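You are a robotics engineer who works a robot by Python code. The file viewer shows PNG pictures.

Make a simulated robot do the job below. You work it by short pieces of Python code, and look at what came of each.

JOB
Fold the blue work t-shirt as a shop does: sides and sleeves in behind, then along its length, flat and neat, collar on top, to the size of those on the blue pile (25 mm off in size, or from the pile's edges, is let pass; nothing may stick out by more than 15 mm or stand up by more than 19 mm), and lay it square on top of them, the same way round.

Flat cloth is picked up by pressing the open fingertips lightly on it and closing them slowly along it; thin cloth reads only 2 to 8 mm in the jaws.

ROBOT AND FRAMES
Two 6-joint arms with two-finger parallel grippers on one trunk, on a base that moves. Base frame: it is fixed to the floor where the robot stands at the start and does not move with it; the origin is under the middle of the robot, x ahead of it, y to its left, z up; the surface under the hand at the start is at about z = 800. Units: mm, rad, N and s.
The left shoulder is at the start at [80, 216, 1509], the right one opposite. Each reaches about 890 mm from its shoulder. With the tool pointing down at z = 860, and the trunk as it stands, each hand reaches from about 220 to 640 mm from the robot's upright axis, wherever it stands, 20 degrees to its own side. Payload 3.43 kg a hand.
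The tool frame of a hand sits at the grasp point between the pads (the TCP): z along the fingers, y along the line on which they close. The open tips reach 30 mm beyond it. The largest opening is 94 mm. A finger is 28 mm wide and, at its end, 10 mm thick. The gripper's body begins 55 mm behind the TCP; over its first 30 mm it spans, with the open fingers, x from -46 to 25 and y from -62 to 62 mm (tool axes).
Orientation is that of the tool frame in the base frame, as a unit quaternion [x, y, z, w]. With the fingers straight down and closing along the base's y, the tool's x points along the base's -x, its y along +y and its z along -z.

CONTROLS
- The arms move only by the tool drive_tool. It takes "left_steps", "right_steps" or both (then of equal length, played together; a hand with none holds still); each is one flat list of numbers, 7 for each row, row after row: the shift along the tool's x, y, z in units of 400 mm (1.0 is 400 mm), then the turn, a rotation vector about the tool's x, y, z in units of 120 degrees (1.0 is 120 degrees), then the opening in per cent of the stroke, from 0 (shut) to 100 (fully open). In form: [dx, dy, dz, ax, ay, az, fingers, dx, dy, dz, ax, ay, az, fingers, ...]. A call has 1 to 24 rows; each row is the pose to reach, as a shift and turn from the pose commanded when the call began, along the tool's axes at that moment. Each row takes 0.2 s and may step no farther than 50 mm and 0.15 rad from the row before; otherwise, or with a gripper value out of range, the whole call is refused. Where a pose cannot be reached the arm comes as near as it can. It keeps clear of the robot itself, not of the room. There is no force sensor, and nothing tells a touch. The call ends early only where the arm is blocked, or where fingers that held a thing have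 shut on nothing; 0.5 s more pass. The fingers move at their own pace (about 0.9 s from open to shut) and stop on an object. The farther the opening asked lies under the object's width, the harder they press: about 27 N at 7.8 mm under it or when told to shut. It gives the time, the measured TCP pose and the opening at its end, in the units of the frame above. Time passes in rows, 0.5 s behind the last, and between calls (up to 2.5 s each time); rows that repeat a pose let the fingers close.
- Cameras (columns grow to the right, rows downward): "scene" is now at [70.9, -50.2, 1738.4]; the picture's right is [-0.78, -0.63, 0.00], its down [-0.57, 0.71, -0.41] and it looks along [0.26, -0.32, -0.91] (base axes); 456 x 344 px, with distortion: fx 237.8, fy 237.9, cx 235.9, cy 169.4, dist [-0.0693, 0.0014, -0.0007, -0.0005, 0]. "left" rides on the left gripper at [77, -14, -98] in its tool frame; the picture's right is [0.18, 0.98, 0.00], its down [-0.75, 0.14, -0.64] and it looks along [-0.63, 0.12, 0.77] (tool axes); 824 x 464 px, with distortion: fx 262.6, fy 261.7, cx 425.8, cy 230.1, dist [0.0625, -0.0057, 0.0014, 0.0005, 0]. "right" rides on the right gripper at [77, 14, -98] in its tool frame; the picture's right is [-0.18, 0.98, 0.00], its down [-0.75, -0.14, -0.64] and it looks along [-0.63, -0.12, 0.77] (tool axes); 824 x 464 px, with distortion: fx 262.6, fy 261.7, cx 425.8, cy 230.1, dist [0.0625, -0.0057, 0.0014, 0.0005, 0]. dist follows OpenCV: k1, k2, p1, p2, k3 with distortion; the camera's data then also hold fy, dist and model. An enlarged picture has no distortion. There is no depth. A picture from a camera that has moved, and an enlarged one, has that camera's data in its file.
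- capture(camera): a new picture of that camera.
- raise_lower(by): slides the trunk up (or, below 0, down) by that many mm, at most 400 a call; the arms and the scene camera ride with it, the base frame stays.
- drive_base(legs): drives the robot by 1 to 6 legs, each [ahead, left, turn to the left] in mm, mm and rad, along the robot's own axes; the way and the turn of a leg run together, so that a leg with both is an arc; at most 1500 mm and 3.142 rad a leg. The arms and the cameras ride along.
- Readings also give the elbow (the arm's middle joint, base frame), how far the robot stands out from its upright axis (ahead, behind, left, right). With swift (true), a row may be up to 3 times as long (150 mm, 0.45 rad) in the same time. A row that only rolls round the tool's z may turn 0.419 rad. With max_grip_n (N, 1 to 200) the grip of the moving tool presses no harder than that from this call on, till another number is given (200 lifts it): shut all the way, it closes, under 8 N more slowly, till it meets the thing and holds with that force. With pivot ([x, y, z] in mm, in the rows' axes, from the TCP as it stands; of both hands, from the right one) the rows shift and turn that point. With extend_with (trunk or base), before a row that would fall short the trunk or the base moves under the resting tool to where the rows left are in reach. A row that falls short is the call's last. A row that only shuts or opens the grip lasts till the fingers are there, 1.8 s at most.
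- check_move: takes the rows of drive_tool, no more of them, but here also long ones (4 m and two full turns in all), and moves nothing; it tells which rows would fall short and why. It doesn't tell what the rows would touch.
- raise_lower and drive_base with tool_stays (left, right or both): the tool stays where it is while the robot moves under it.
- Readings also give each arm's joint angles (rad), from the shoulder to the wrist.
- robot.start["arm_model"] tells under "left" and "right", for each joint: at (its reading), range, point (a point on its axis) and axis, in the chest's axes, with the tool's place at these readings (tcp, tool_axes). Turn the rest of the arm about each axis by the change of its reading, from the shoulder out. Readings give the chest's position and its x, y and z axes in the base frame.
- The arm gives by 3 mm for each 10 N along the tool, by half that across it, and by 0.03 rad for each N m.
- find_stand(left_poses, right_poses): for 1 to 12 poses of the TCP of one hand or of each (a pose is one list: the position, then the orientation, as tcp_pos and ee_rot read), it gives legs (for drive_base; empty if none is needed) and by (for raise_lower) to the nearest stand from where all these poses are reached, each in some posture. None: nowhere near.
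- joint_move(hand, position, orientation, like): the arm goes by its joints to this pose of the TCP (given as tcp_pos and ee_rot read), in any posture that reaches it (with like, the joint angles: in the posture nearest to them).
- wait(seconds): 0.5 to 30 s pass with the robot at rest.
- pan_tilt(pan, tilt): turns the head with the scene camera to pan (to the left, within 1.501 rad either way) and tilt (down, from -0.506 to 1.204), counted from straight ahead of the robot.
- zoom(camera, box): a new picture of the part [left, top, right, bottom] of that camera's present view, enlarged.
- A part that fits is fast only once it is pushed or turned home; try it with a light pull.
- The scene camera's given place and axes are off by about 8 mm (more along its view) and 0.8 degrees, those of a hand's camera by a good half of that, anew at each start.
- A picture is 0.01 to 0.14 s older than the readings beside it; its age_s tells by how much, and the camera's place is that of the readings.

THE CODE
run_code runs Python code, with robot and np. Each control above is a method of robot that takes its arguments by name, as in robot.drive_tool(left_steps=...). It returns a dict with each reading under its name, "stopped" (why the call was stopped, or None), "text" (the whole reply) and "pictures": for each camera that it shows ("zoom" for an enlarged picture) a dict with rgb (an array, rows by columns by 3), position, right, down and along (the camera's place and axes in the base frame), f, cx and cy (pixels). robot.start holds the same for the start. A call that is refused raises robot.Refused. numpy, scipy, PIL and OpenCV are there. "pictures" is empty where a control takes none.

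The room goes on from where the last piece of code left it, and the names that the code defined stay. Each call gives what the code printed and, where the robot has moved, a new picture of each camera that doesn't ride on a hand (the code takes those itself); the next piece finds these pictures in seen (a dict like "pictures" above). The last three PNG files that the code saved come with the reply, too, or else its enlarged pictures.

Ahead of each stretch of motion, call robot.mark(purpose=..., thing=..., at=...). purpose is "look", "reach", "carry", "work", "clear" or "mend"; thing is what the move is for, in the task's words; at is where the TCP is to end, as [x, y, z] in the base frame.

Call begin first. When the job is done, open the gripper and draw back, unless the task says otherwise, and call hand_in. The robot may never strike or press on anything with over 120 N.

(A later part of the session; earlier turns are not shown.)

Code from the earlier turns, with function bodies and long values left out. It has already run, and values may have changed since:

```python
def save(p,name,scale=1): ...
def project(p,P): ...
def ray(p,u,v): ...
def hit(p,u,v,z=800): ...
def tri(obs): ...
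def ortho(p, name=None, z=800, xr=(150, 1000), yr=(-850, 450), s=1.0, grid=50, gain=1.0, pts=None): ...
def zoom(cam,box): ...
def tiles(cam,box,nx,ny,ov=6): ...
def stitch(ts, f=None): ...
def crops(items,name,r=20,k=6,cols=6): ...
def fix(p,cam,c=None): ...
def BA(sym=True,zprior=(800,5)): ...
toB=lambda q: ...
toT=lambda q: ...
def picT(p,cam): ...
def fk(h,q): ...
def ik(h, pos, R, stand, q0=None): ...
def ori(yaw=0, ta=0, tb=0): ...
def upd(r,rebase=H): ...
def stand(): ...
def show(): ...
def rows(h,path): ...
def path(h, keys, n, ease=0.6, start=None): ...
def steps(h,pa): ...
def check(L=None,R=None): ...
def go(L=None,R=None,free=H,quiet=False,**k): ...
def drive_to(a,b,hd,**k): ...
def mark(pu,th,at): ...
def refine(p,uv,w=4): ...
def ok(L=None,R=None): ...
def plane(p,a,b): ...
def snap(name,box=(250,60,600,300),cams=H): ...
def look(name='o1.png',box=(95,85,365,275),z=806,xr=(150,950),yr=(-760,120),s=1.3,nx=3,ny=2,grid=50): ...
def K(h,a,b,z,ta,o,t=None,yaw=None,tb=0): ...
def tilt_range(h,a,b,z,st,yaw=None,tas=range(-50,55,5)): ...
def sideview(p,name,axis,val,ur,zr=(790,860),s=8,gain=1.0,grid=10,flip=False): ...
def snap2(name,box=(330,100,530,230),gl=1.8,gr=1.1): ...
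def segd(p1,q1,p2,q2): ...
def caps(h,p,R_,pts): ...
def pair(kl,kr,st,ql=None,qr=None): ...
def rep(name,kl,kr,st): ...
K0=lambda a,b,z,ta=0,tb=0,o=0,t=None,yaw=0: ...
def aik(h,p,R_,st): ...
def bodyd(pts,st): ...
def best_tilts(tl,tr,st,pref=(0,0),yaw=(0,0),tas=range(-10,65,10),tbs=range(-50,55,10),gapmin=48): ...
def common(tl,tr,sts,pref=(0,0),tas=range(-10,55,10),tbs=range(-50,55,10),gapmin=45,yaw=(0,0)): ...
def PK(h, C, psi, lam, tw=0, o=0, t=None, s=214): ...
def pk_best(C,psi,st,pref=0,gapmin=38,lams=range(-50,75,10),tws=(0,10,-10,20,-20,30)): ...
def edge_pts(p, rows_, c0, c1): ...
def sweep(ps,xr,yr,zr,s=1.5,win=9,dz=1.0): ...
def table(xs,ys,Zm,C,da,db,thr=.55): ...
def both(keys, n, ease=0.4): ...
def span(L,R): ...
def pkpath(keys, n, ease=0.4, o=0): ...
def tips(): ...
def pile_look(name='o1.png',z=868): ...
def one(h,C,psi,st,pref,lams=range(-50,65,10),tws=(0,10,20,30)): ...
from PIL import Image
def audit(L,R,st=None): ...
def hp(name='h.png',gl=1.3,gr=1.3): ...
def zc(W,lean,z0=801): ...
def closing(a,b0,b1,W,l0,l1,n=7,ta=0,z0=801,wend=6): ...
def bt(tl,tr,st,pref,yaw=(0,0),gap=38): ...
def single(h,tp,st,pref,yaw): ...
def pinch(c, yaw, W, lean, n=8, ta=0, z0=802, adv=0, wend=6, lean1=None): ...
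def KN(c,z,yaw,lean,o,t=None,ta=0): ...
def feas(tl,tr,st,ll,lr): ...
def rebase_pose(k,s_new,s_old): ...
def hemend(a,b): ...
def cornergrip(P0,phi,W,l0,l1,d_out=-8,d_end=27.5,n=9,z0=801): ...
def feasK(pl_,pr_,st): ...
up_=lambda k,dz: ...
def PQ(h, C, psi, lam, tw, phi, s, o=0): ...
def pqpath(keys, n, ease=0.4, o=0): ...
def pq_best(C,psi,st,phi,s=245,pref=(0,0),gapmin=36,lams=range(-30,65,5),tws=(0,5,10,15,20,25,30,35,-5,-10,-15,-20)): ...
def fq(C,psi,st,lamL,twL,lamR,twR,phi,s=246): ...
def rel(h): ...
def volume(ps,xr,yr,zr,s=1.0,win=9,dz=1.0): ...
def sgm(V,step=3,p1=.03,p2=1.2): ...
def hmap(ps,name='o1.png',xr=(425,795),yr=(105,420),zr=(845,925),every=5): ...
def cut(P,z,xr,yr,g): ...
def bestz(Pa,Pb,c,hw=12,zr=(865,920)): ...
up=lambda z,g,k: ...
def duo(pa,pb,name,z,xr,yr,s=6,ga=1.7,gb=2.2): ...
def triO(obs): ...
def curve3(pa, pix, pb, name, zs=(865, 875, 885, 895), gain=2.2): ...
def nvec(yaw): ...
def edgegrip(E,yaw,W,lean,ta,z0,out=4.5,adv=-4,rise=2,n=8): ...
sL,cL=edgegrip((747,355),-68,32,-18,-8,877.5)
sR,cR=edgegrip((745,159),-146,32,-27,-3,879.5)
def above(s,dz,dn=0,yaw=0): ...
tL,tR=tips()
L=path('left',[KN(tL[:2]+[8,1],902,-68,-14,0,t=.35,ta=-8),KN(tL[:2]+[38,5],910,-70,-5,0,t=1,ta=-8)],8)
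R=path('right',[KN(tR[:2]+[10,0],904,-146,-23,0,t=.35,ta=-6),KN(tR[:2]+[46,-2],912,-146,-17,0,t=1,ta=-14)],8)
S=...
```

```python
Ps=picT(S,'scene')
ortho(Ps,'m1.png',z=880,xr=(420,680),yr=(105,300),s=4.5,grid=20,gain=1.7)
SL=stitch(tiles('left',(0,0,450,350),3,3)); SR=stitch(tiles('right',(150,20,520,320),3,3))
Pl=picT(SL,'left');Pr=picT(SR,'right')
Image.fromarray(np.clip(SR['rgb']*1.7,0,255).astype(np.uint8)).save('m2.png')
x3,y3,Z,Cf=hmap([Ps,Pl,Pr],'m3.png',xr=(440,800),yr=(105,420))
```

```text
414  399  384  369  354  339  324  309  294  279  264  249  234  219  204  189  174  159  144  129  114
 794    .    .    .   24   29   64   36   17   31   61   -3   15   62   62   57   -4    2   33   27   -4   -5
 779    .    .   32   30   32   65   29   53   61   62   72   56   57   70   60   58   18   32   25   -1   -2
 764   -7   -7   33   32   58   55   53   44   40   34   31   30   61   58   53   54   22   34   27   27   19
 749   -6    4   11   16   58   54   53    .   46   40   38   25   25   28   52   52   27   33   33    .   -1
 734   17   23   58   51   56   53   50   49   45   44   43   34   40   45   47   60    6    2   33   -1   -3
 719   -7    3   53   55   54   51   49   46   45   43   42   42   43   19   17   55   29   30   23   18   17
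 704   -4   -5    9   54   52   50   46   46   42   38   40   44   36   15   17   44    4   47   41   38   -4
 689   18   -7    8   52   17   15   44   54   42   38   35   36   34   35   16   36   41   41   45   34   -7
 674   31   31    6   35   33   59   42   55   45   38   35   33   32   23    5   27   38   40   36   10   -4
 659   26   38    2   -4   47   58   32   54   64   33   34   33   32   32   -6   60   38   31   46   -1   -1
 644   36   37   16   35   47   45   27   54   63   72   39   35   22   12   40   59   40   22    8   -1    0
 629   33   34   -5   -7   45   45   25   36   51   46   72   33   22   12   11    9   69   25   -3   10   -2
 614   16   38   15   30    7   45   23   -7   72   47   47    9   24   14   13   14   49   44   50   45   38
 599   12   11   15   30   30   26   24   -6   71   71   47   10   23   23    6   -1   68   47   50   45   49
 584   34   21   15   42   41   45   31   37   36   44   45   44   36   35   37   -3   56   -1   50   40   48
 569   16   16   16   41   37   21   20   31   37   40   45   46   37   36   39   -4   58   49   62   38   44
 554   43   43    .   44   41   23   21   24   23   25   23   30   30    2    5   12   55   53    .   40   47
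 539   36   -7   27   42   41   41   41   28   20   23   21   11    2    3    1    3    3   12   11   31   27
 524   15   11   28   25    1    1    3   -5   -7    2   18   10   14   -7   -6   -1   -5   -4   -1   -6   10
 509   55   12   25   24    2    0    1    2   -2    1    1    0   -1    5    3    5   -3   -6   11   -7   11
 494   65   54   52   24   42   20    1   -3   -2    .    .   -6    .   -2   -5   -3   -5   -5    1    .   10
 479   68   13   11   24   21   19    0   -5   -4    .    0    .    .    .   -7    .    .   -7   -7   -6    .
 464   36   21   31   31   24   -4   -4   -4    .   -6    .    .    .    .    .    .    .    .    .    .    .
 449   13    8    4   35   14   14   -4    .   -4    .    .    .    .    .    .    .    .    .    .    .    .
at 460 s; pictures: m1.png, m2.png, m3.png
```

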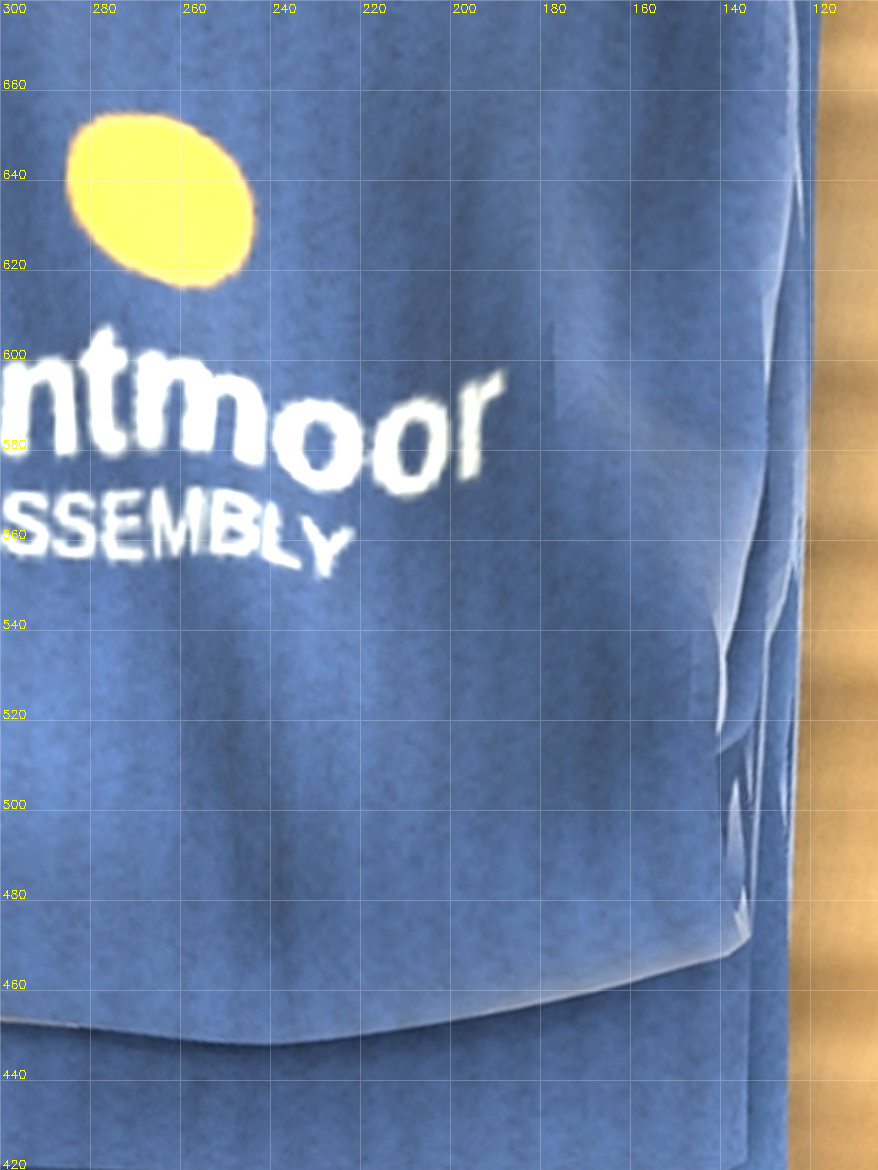

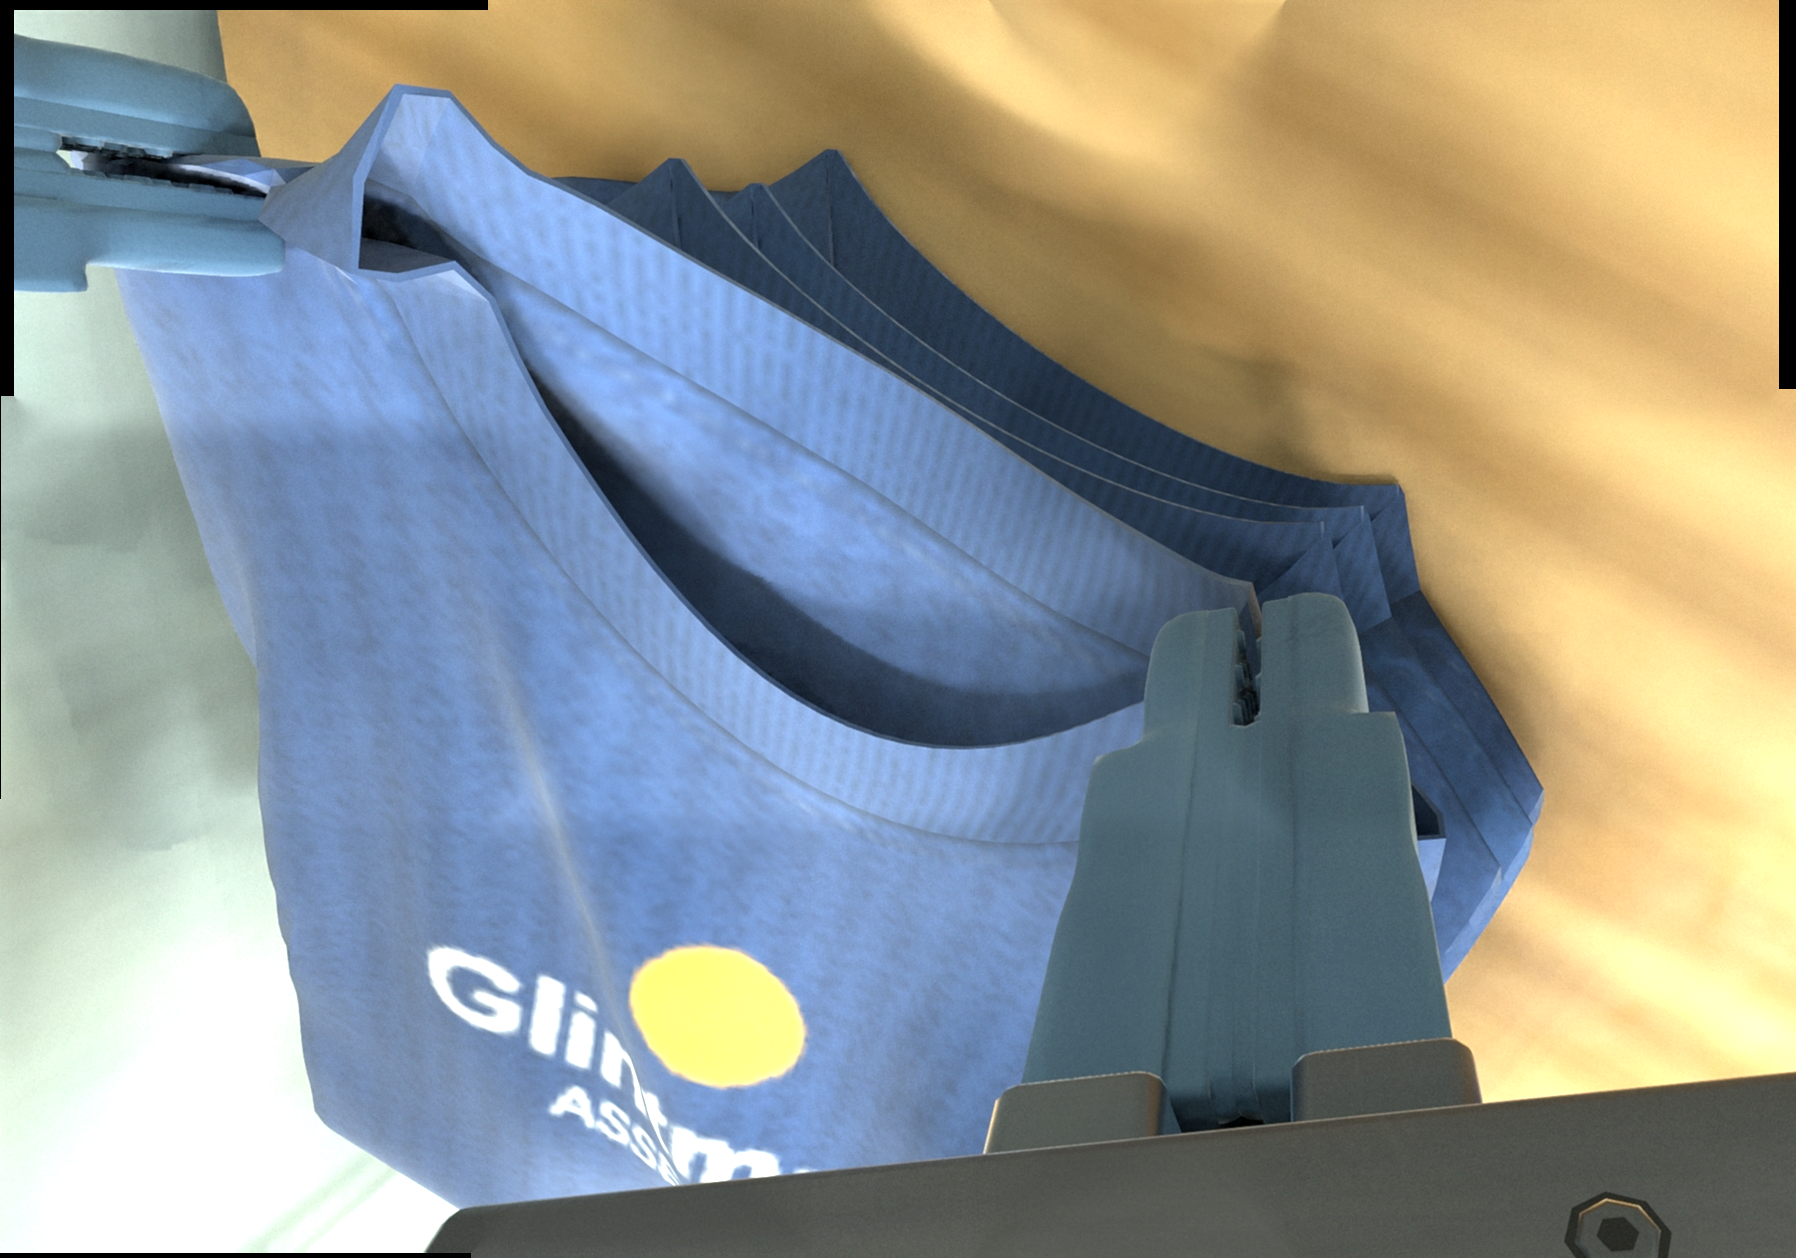

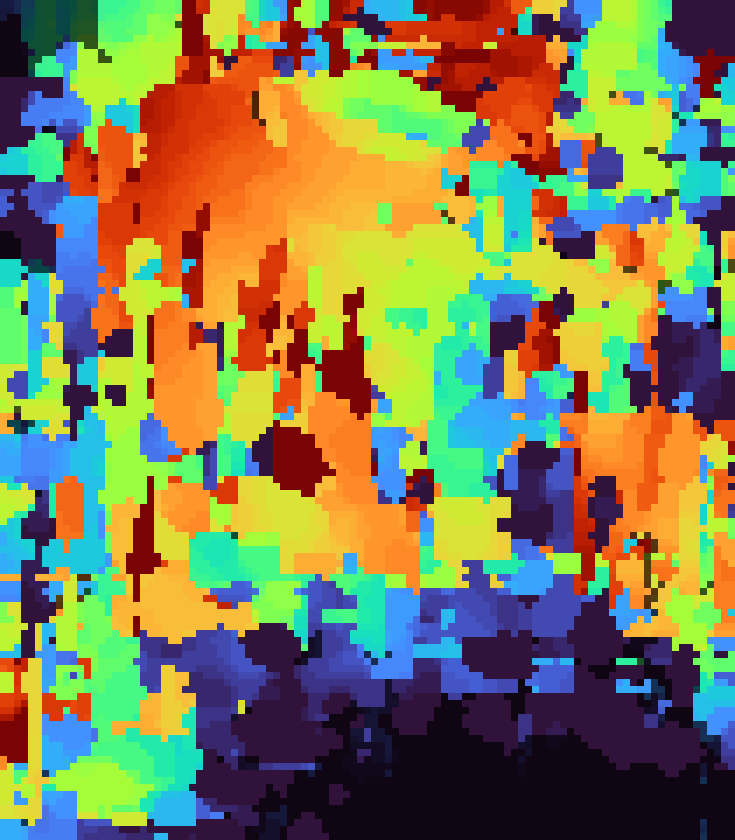

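```python
eL=tL[:2]+[48,8];eR=tR[:2]+[60,-5]
L1=path('left',[KN(eL,886,-70,-5,0,ta=-8)],5);R1=path('right',[KN(eR,888,-146,-17,0,ta=-14)],5)
nl,nr=nvec(-70),nvec(-146)
L1+=[KN(eL+2*nl,886,-70,-5,12,ta=-8),KN(eL+4*nl,886,-70,-4,18,ta=-8)];R1+=[KN(eR+2*nr,888,-146,-17,12,ta=-14),KN(eR+4*nr,888,-146,-16,18,ta=-14)]
L2=path('left',[KN(eL+18*nl,886,-70,2,20,t=.3,ta=-8),KN(eL+36*nl,892,-72,8,22,t=.62,ta=-8),KN(eL+38*nl,925,-78,14,28,t=1,ta=-6)],8,start=L1[-1],ease=.3)
R2=path('right',[KN(eR+18*nr,888,-146,-12,20,t=.3,ta=-14),KN(eR+36*nr,894,-143,-5,22,t=.62,ta=-14),KN(eR+38*nr,928,-135,4,28,t=1,ta=-14)],8,start=R1[-1],ease=.3)
L=L1+L2;R=R1+R2
print([(float(a),float(b),c) if a is not None and b is not None else (a,b,c) for a,b,c in audit(L,R)])
print(ok(L,R))
```

```text
[(0.16, 0.35, 92), (0.19, 0.31, 93), (0.21, 0.25, 95), (0.17, 0.2, 96), (0.15, 0.18, 96), (0.13, 0.17, 99), (0.15, 0.18, 99), (0.18, 0.19, 100), (0.22, 0.19, 102), (0.25, 0.2, 105), (0.28, 0.21, 108), (0.36, 0.25, 104), (0.38, 0.32, 99), (0.36, 0.38, 95), (0.34, 0.44, 92)]
[('left', 11.1, 0.057), ('right', 11.6, 0.077)] every row is in reach
True
at 460 s; pictures: scene
```

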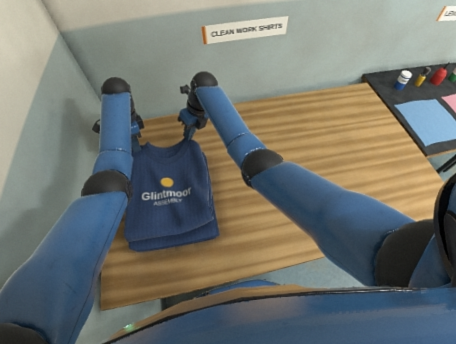

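```python
go(L,R)
S=stitch(tiles('scene',(110,130,240,270),3,3)); Ps=picT(S,'scene'); ortho(Ps,'m1.png',z=880,xr=(380,850),yr=(90,450),s=2.2,grid=25,gain=1.4)
pl,pr=hp('m2.png',1.8,1.1)
```

```text
left meas [810.7 366.  953.7] cmd [810.7 365.9 953.9] rot err [ 0.006 -0.006 -0.004] zax [ 0.22  0.16 -0.96] open 27.9 q [-0.033, 0.756, 0.0, 1.127, -0.164, -1.66, -1.361]
right meas [812.  130.  956.9] cmd [812.  130.2 957. ] rot err [ 0.     0.001 -0.002] zax [ 0.22  0.12 -0.97] open 27.7 q [-0.302, 0.86, 0.0, 0.942, 0.049, -1.553, 2.663]
stand [  98.376  132.436    0.008 1327.4  ] t 463.1 stopped None
at 463 s; pictures: scene, m1.png, m2.png
```

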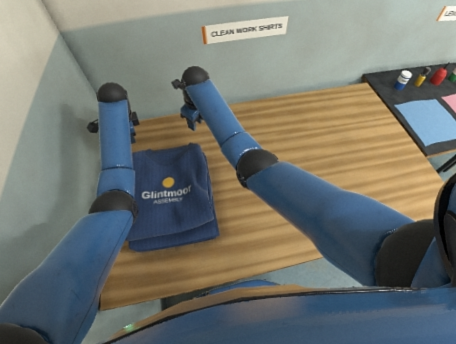

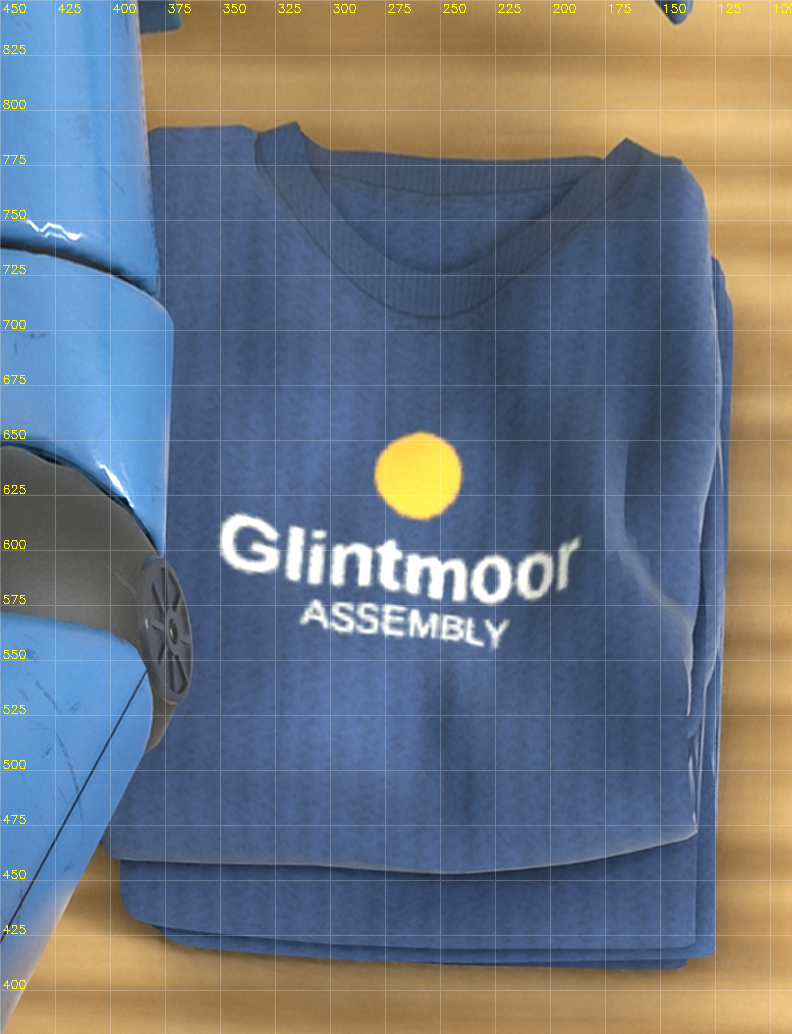

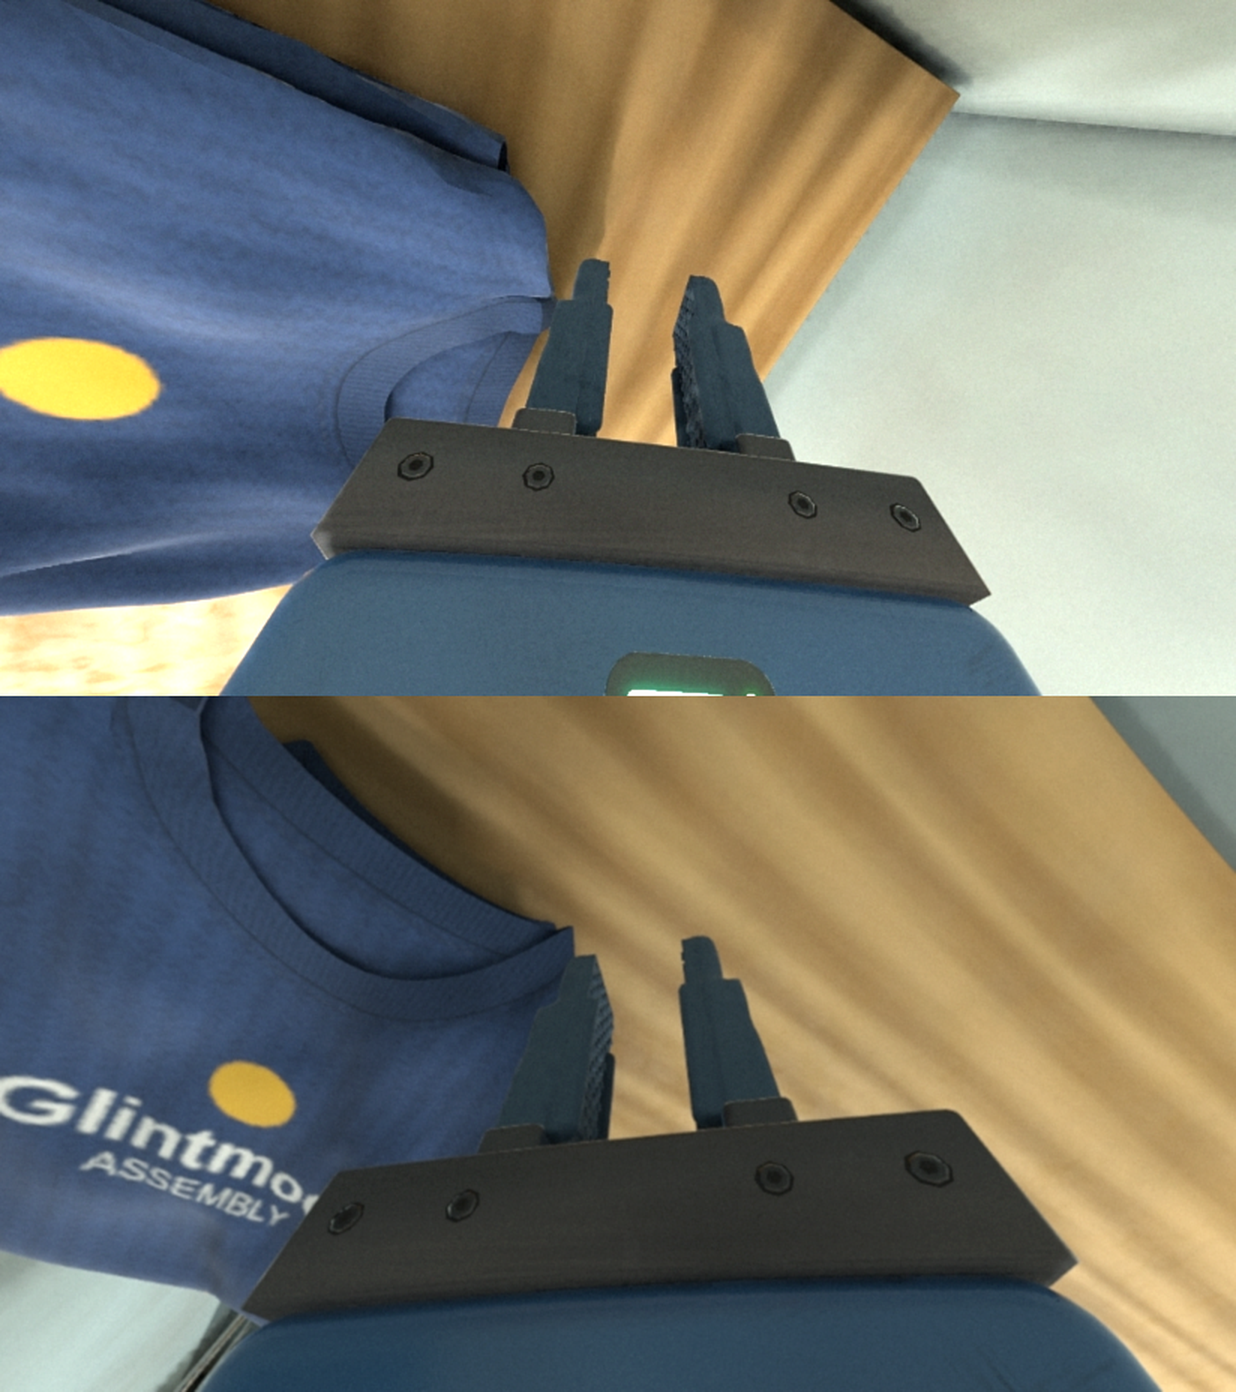

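```python
SL=stitch(tiles('left',(0,0,450,420),3,3)); SR=stitch(tiles('right',(0,0,450,420),3,3))
PlA=picT(SL,'left');PrA=picT(SR,'right');PsA=Ps
duo(Ps,PlA,'m1.png',865,(720,840),(290,430),s=5,gb=2.2)
duo(Ps,PrA,'m2.png',865,(720,840),(100,240),s=5,gb=1.7)
for cz in (1327,1377,1410,1450):
    st=[98.4,132.2,.008,cz]
    print(cz,[(l,feasK(KN((475,378),875,-90,l,0),KN((485,158),875,-90,l,0),st),feasK(KN((430,378),875,-90,l,0),KN((425,156),875,-90,l,0),st)) for l in(30,40,50)])
    print('   pat',[feasK(KN((a,350),885,-90,8,0),KN((a,150),885,-90,8,0,ta=-8),st) for a in(470,560,660,760)])
```

```text
1327 [(30, (0.13, 0.3, 51, 201), (0.05, 0.24, 52, 195)), (40, (0.14, 0.43, 51, 196), (0.08, 0.36, 52, 186)), (50, (0.19, 0.47, 51, 191), (0.14, 0.41, 52, 172))]
   pat [(-0.04, 0.03, 48, 223), (-0.02, 0.07, 48, 260), (0.07, 0.18, 48, 317), (0.25, 0.38, 48, 383)]
1377 [(30, (0.27, 0.45, 51, 201), (0.2, 0.39, 52, 195)), (40, (0.29, 0.56, 51, 197), (0.23, 0.49, 52, 186)), (50, (0.35, 0.61, 51, 191), (0.31, 0.55, 52, 171))]
   pat [(0.13, 0.19, 48, 219), (0.14, 0.22, 48, 250), (0.22, 0.32, 48, 307), (0.39, 0.45, 48, 377)]
1410 [(30, (0.37, 0.55, 51, 201), (0.3, 0.49, 52, 195)), (40, (0.4, 0.66, 51, 197), (0.34, 0.57, 52, 186)), (50, (0.37, 0.72, 51, 191), (0.36, 0.57, 52, 171))]
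   pat [(0.24, 0.3, 48, 217), (0.24, 0.32, 48, 245), (0.31, 0.42, 48, 303), (0.49, 0.31, 48, 377)]
1450 [(30, (0.5, 0.66, 51, 201), (0.44, 0.6, 52, 195)), (40, (0.53, 0.78, 51, 196), (0.47, 0.67, 52, 186)), (50, (0.27, 0.78, 51, 191), (0.27, 0.57, 52, 172))]
   pat [(0.37, 0.42, 48, 216), (0.36, 0.45, 48, 242), (0.44, 0.54, 48, 301), (0.41, 0.12, 48, 381)]
at 463 s; pictures: m1.png, m2.png
```

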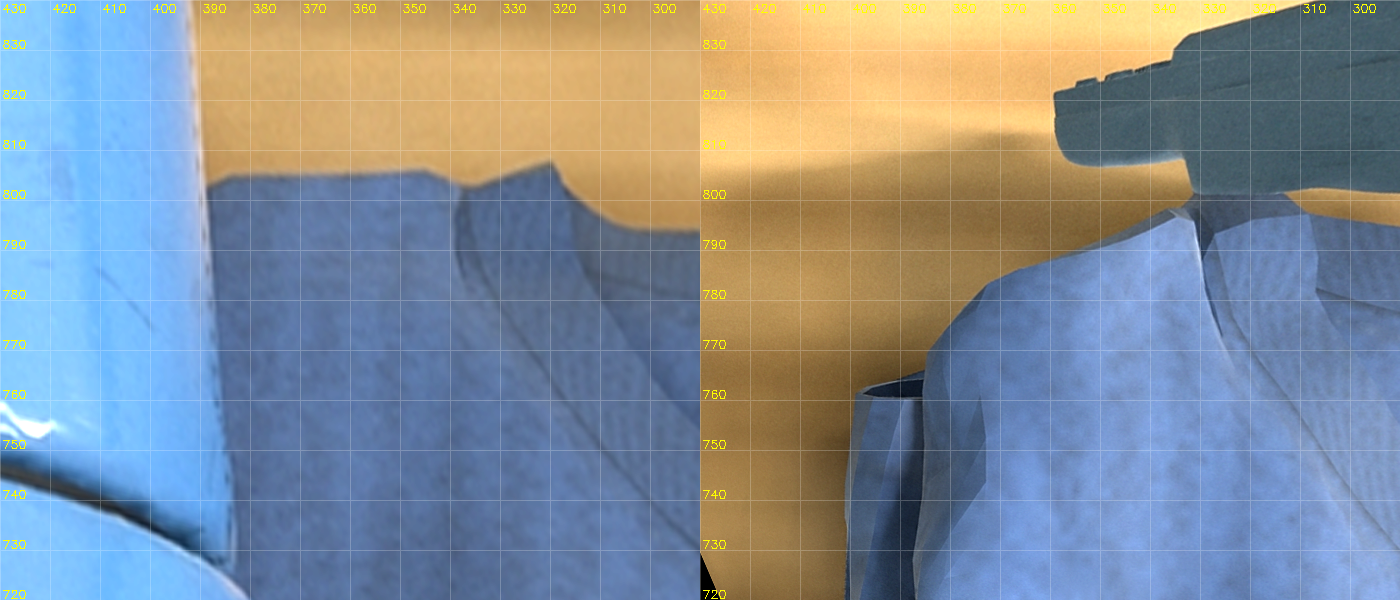

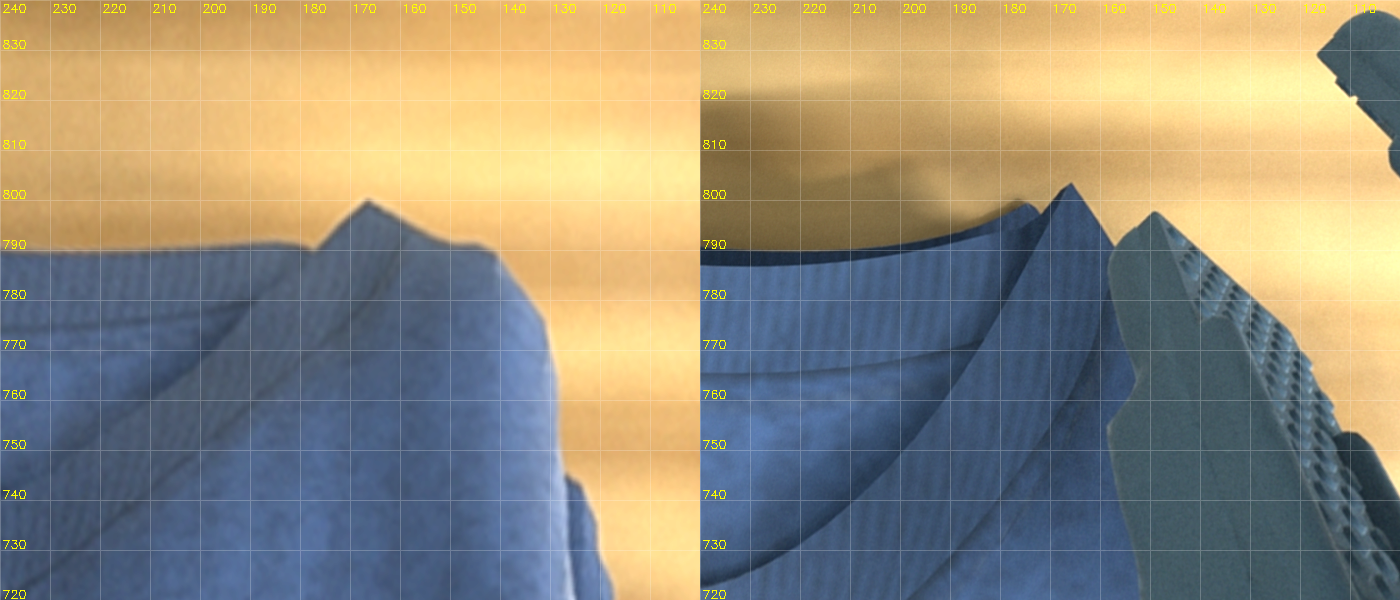

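```python
mark('mend','blue work t-shirt: corners of the length fold, to draw it square on the pile',(440,378,925))
r=robot.raise_lower(by=80);upd(r);show()
SL=stitch(tiles('left',(40,60,450,420),3,3)); SR=stitch(tiles('right',(100,60,450,420),3,3))
PlB=picT(SL,'left');PrB=picT(SR,'right')
S=stitch(tiles('scene',(110,135,240,275),3,3)); PsB=picT(S,'scene')
L=path('left',[KN((640,374),975,-86,20,38,t=.5,ta=-2),KN((452,378),915,-90,36,44,t=1)],13)
R=path('right',[KN((645,145),975,-108,20,38,t=.5,ta=-6),KN((460,157),915,-90,36,44,t=1)],13)
print([(float(a),float(b),c) if a is not None and b is not None else (a,b,c) for a,b,c in audit(L,R)])
if ok(L,R):
    go(L,R)
    pl,pr=hp('m2.png',1.8,1.1)
    S=stitch(tiles('scene',(110,135,240,275),3,3)); PsC=picT(S,'scene'); ortho(PsC,'m1.png',z=880,xr=(380,850),yr=(90,450),s=2.2,grid=25,gain=1.4)
```

```text
left meas [ 810.1  365.8 1033.6] cmd [ 810.1  365.8 1033.6] rot err [0. 0. 0.] zax [ 0.22  0.16 -0.96] open 27.9 q [-0.033, 0.754, 0.0, 1.127, -0.164, -1.66, -1.36]
right meas [ 812.2  130.1 1036.6] cmd [ 812.2  130.1 1036.6] rot err [0. 0. 0.] zax [ 0.22  0.12 -0.97] open 27.7 q [-0.302, 0.86, 0.0, 0.937, 0.049, -1.55, 2.665]
stand [  98.292  132.322    0.008 1407.8  ] t 464.6 stopped None
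[(0.32, 0.42, 89), (0.29, 0.39, 85), (0.26, 0.35, 80), (0.23, 0.3, 74), (0.21, 0.27, 67), (0.21, 0.25, 59), (0.26, 0.27, 55), (0.36, 0.32, 52), (0.29, 0.37, 51), (0.25, 0.42, 51), (0.23, 0.45, 51), (0.22, 0.47, 52), (0.22, 0.48, 52)]
[('left', 47.2, 0.069), ('right', 46.7, 0.127)] every row is in reach
left meas [434.3 377.2 941.2] cmd [434.4 378.  939.3] rot err [0.004 0.004 0.   ] zax [ 0.58  0.   -0.81] open 43.0 q [0.19, -0.613, 0.0, 2.356, 0.124, -1.131, -1.787]
right meas [442.8 156.8 939.2] cmd [442.4 157.  939.3] rot err [-0.004 -0.004 -0.003] zax [ 0.59 -0.01 -0.81] open 44.7 q [-1.03, -0.197, 0.0, 2.072, -0.538, -1.531, 2.538]
stand [  98.376  132.436    0.008 1407.8  ] t 468.0 stopped None
at 468 s; pictures: scene, m2.png, m1.png
```

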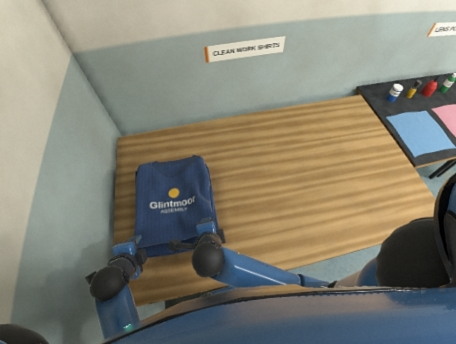

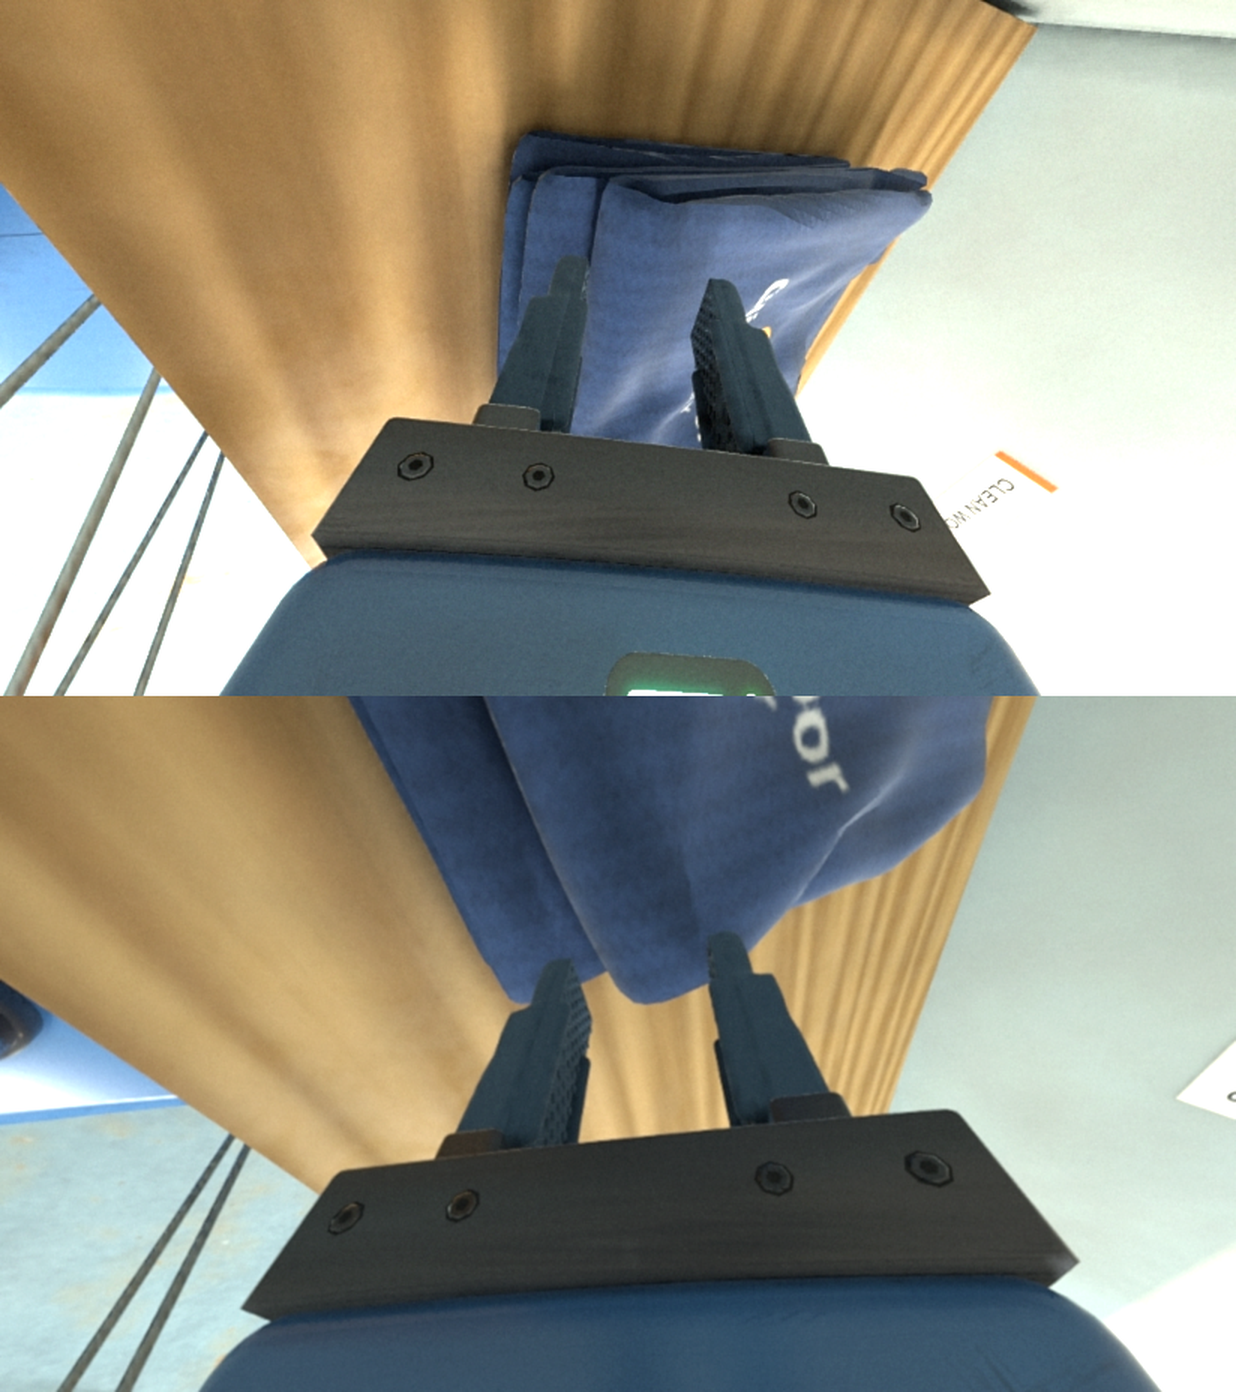

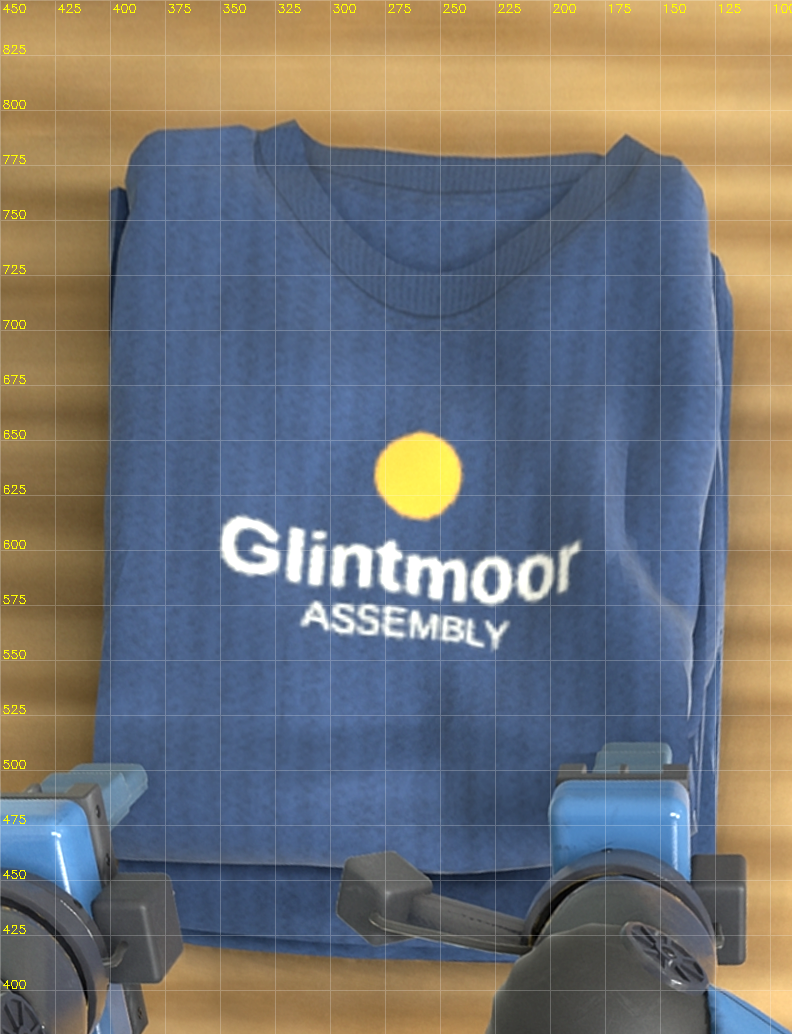

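```python
SL=stitch(tiles('left',(320,70,630,300),3,2)); SR=stitch(tiles('right',(220,0,680,230),3,2))
PlC=picT(SL,'left');PrC=picT(SR,'right');print(PlC['position'],PrC['position'],PsB['position'])
duo(PsB,PlC,'m1.png',868,(410,540),(330,430),s=6,gb=2.2)
duo(PsB,PrC,'m2.png',868,(410,540),(115,215),s=6,gb=1.9)
Image.fromarray(np.clip(SR['rgb']*1.9,0,255).astype(np.uint8)).save('m3.png')
for c in [(448,375),(448,350),(472,378),(485,378),(500,378),(520,378),(490,340)]: print(c,bestz(PsB,PlC,c,hw=8,zr=(840,915)))
for c in [(445,160),(448,190),(480,160),(495,160),(510,160),(530,160),(480,200),(550,165),(580,165),(600,180),(630,185)]: print(c,bestz(PsB,PrC,c,hw=8,zr=(840,925)))
```

```text
[ 363.14205891  457.31779809 1016.38382611] [ 395.8548785   229.42494871 1025.69777031] [ 203.20894714  118.18911867 1661.30871598]
(448, 375) (np.float64(0.54), np.float64(21.0))
(448, 350) (np.float64(0.62), np.float64(9.0))
(472, 378) (np.float64(0.74), np.float64(9.0))
(485, 378) (np.float64(0.49), np.float64(29.0))
(500, 378) (np.float64(0.52), np.float64(17.0))
(520, 378) (np.float64(0.7), np.float64(12.0))
(490, 340) (np.float64(0.29), np.float64(46.0))
(445, 160) (np.float64(0.65), np.float64(-12.0))
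(448, 190) (np.float64(0.25), np.float64(-12.0))
(480, 160) (np.float64(0.63), np.float64(58.0))
(495, 160) (np.float64(0.62), np.float64(37.0))
(510, 160) (np.float64(0.71), np.float64(64.0))
(530, 160) (np.float64(0.89), np.float64(68.0))
(480, 200) (np.float64(0.68), np.float64(0.0))
(550, 165) (np.float64(0.57), np.float64(61.0))
(580, 165) (np.float64(0.79), np.float64(51.0))
(600, 180) (np.float64(0.86), np.float64(55.0))
(630, 185) (np.float64(0.87), np.float64(50.0))
at 468 s; pictures: m1.png, m2.png, m3.png
```

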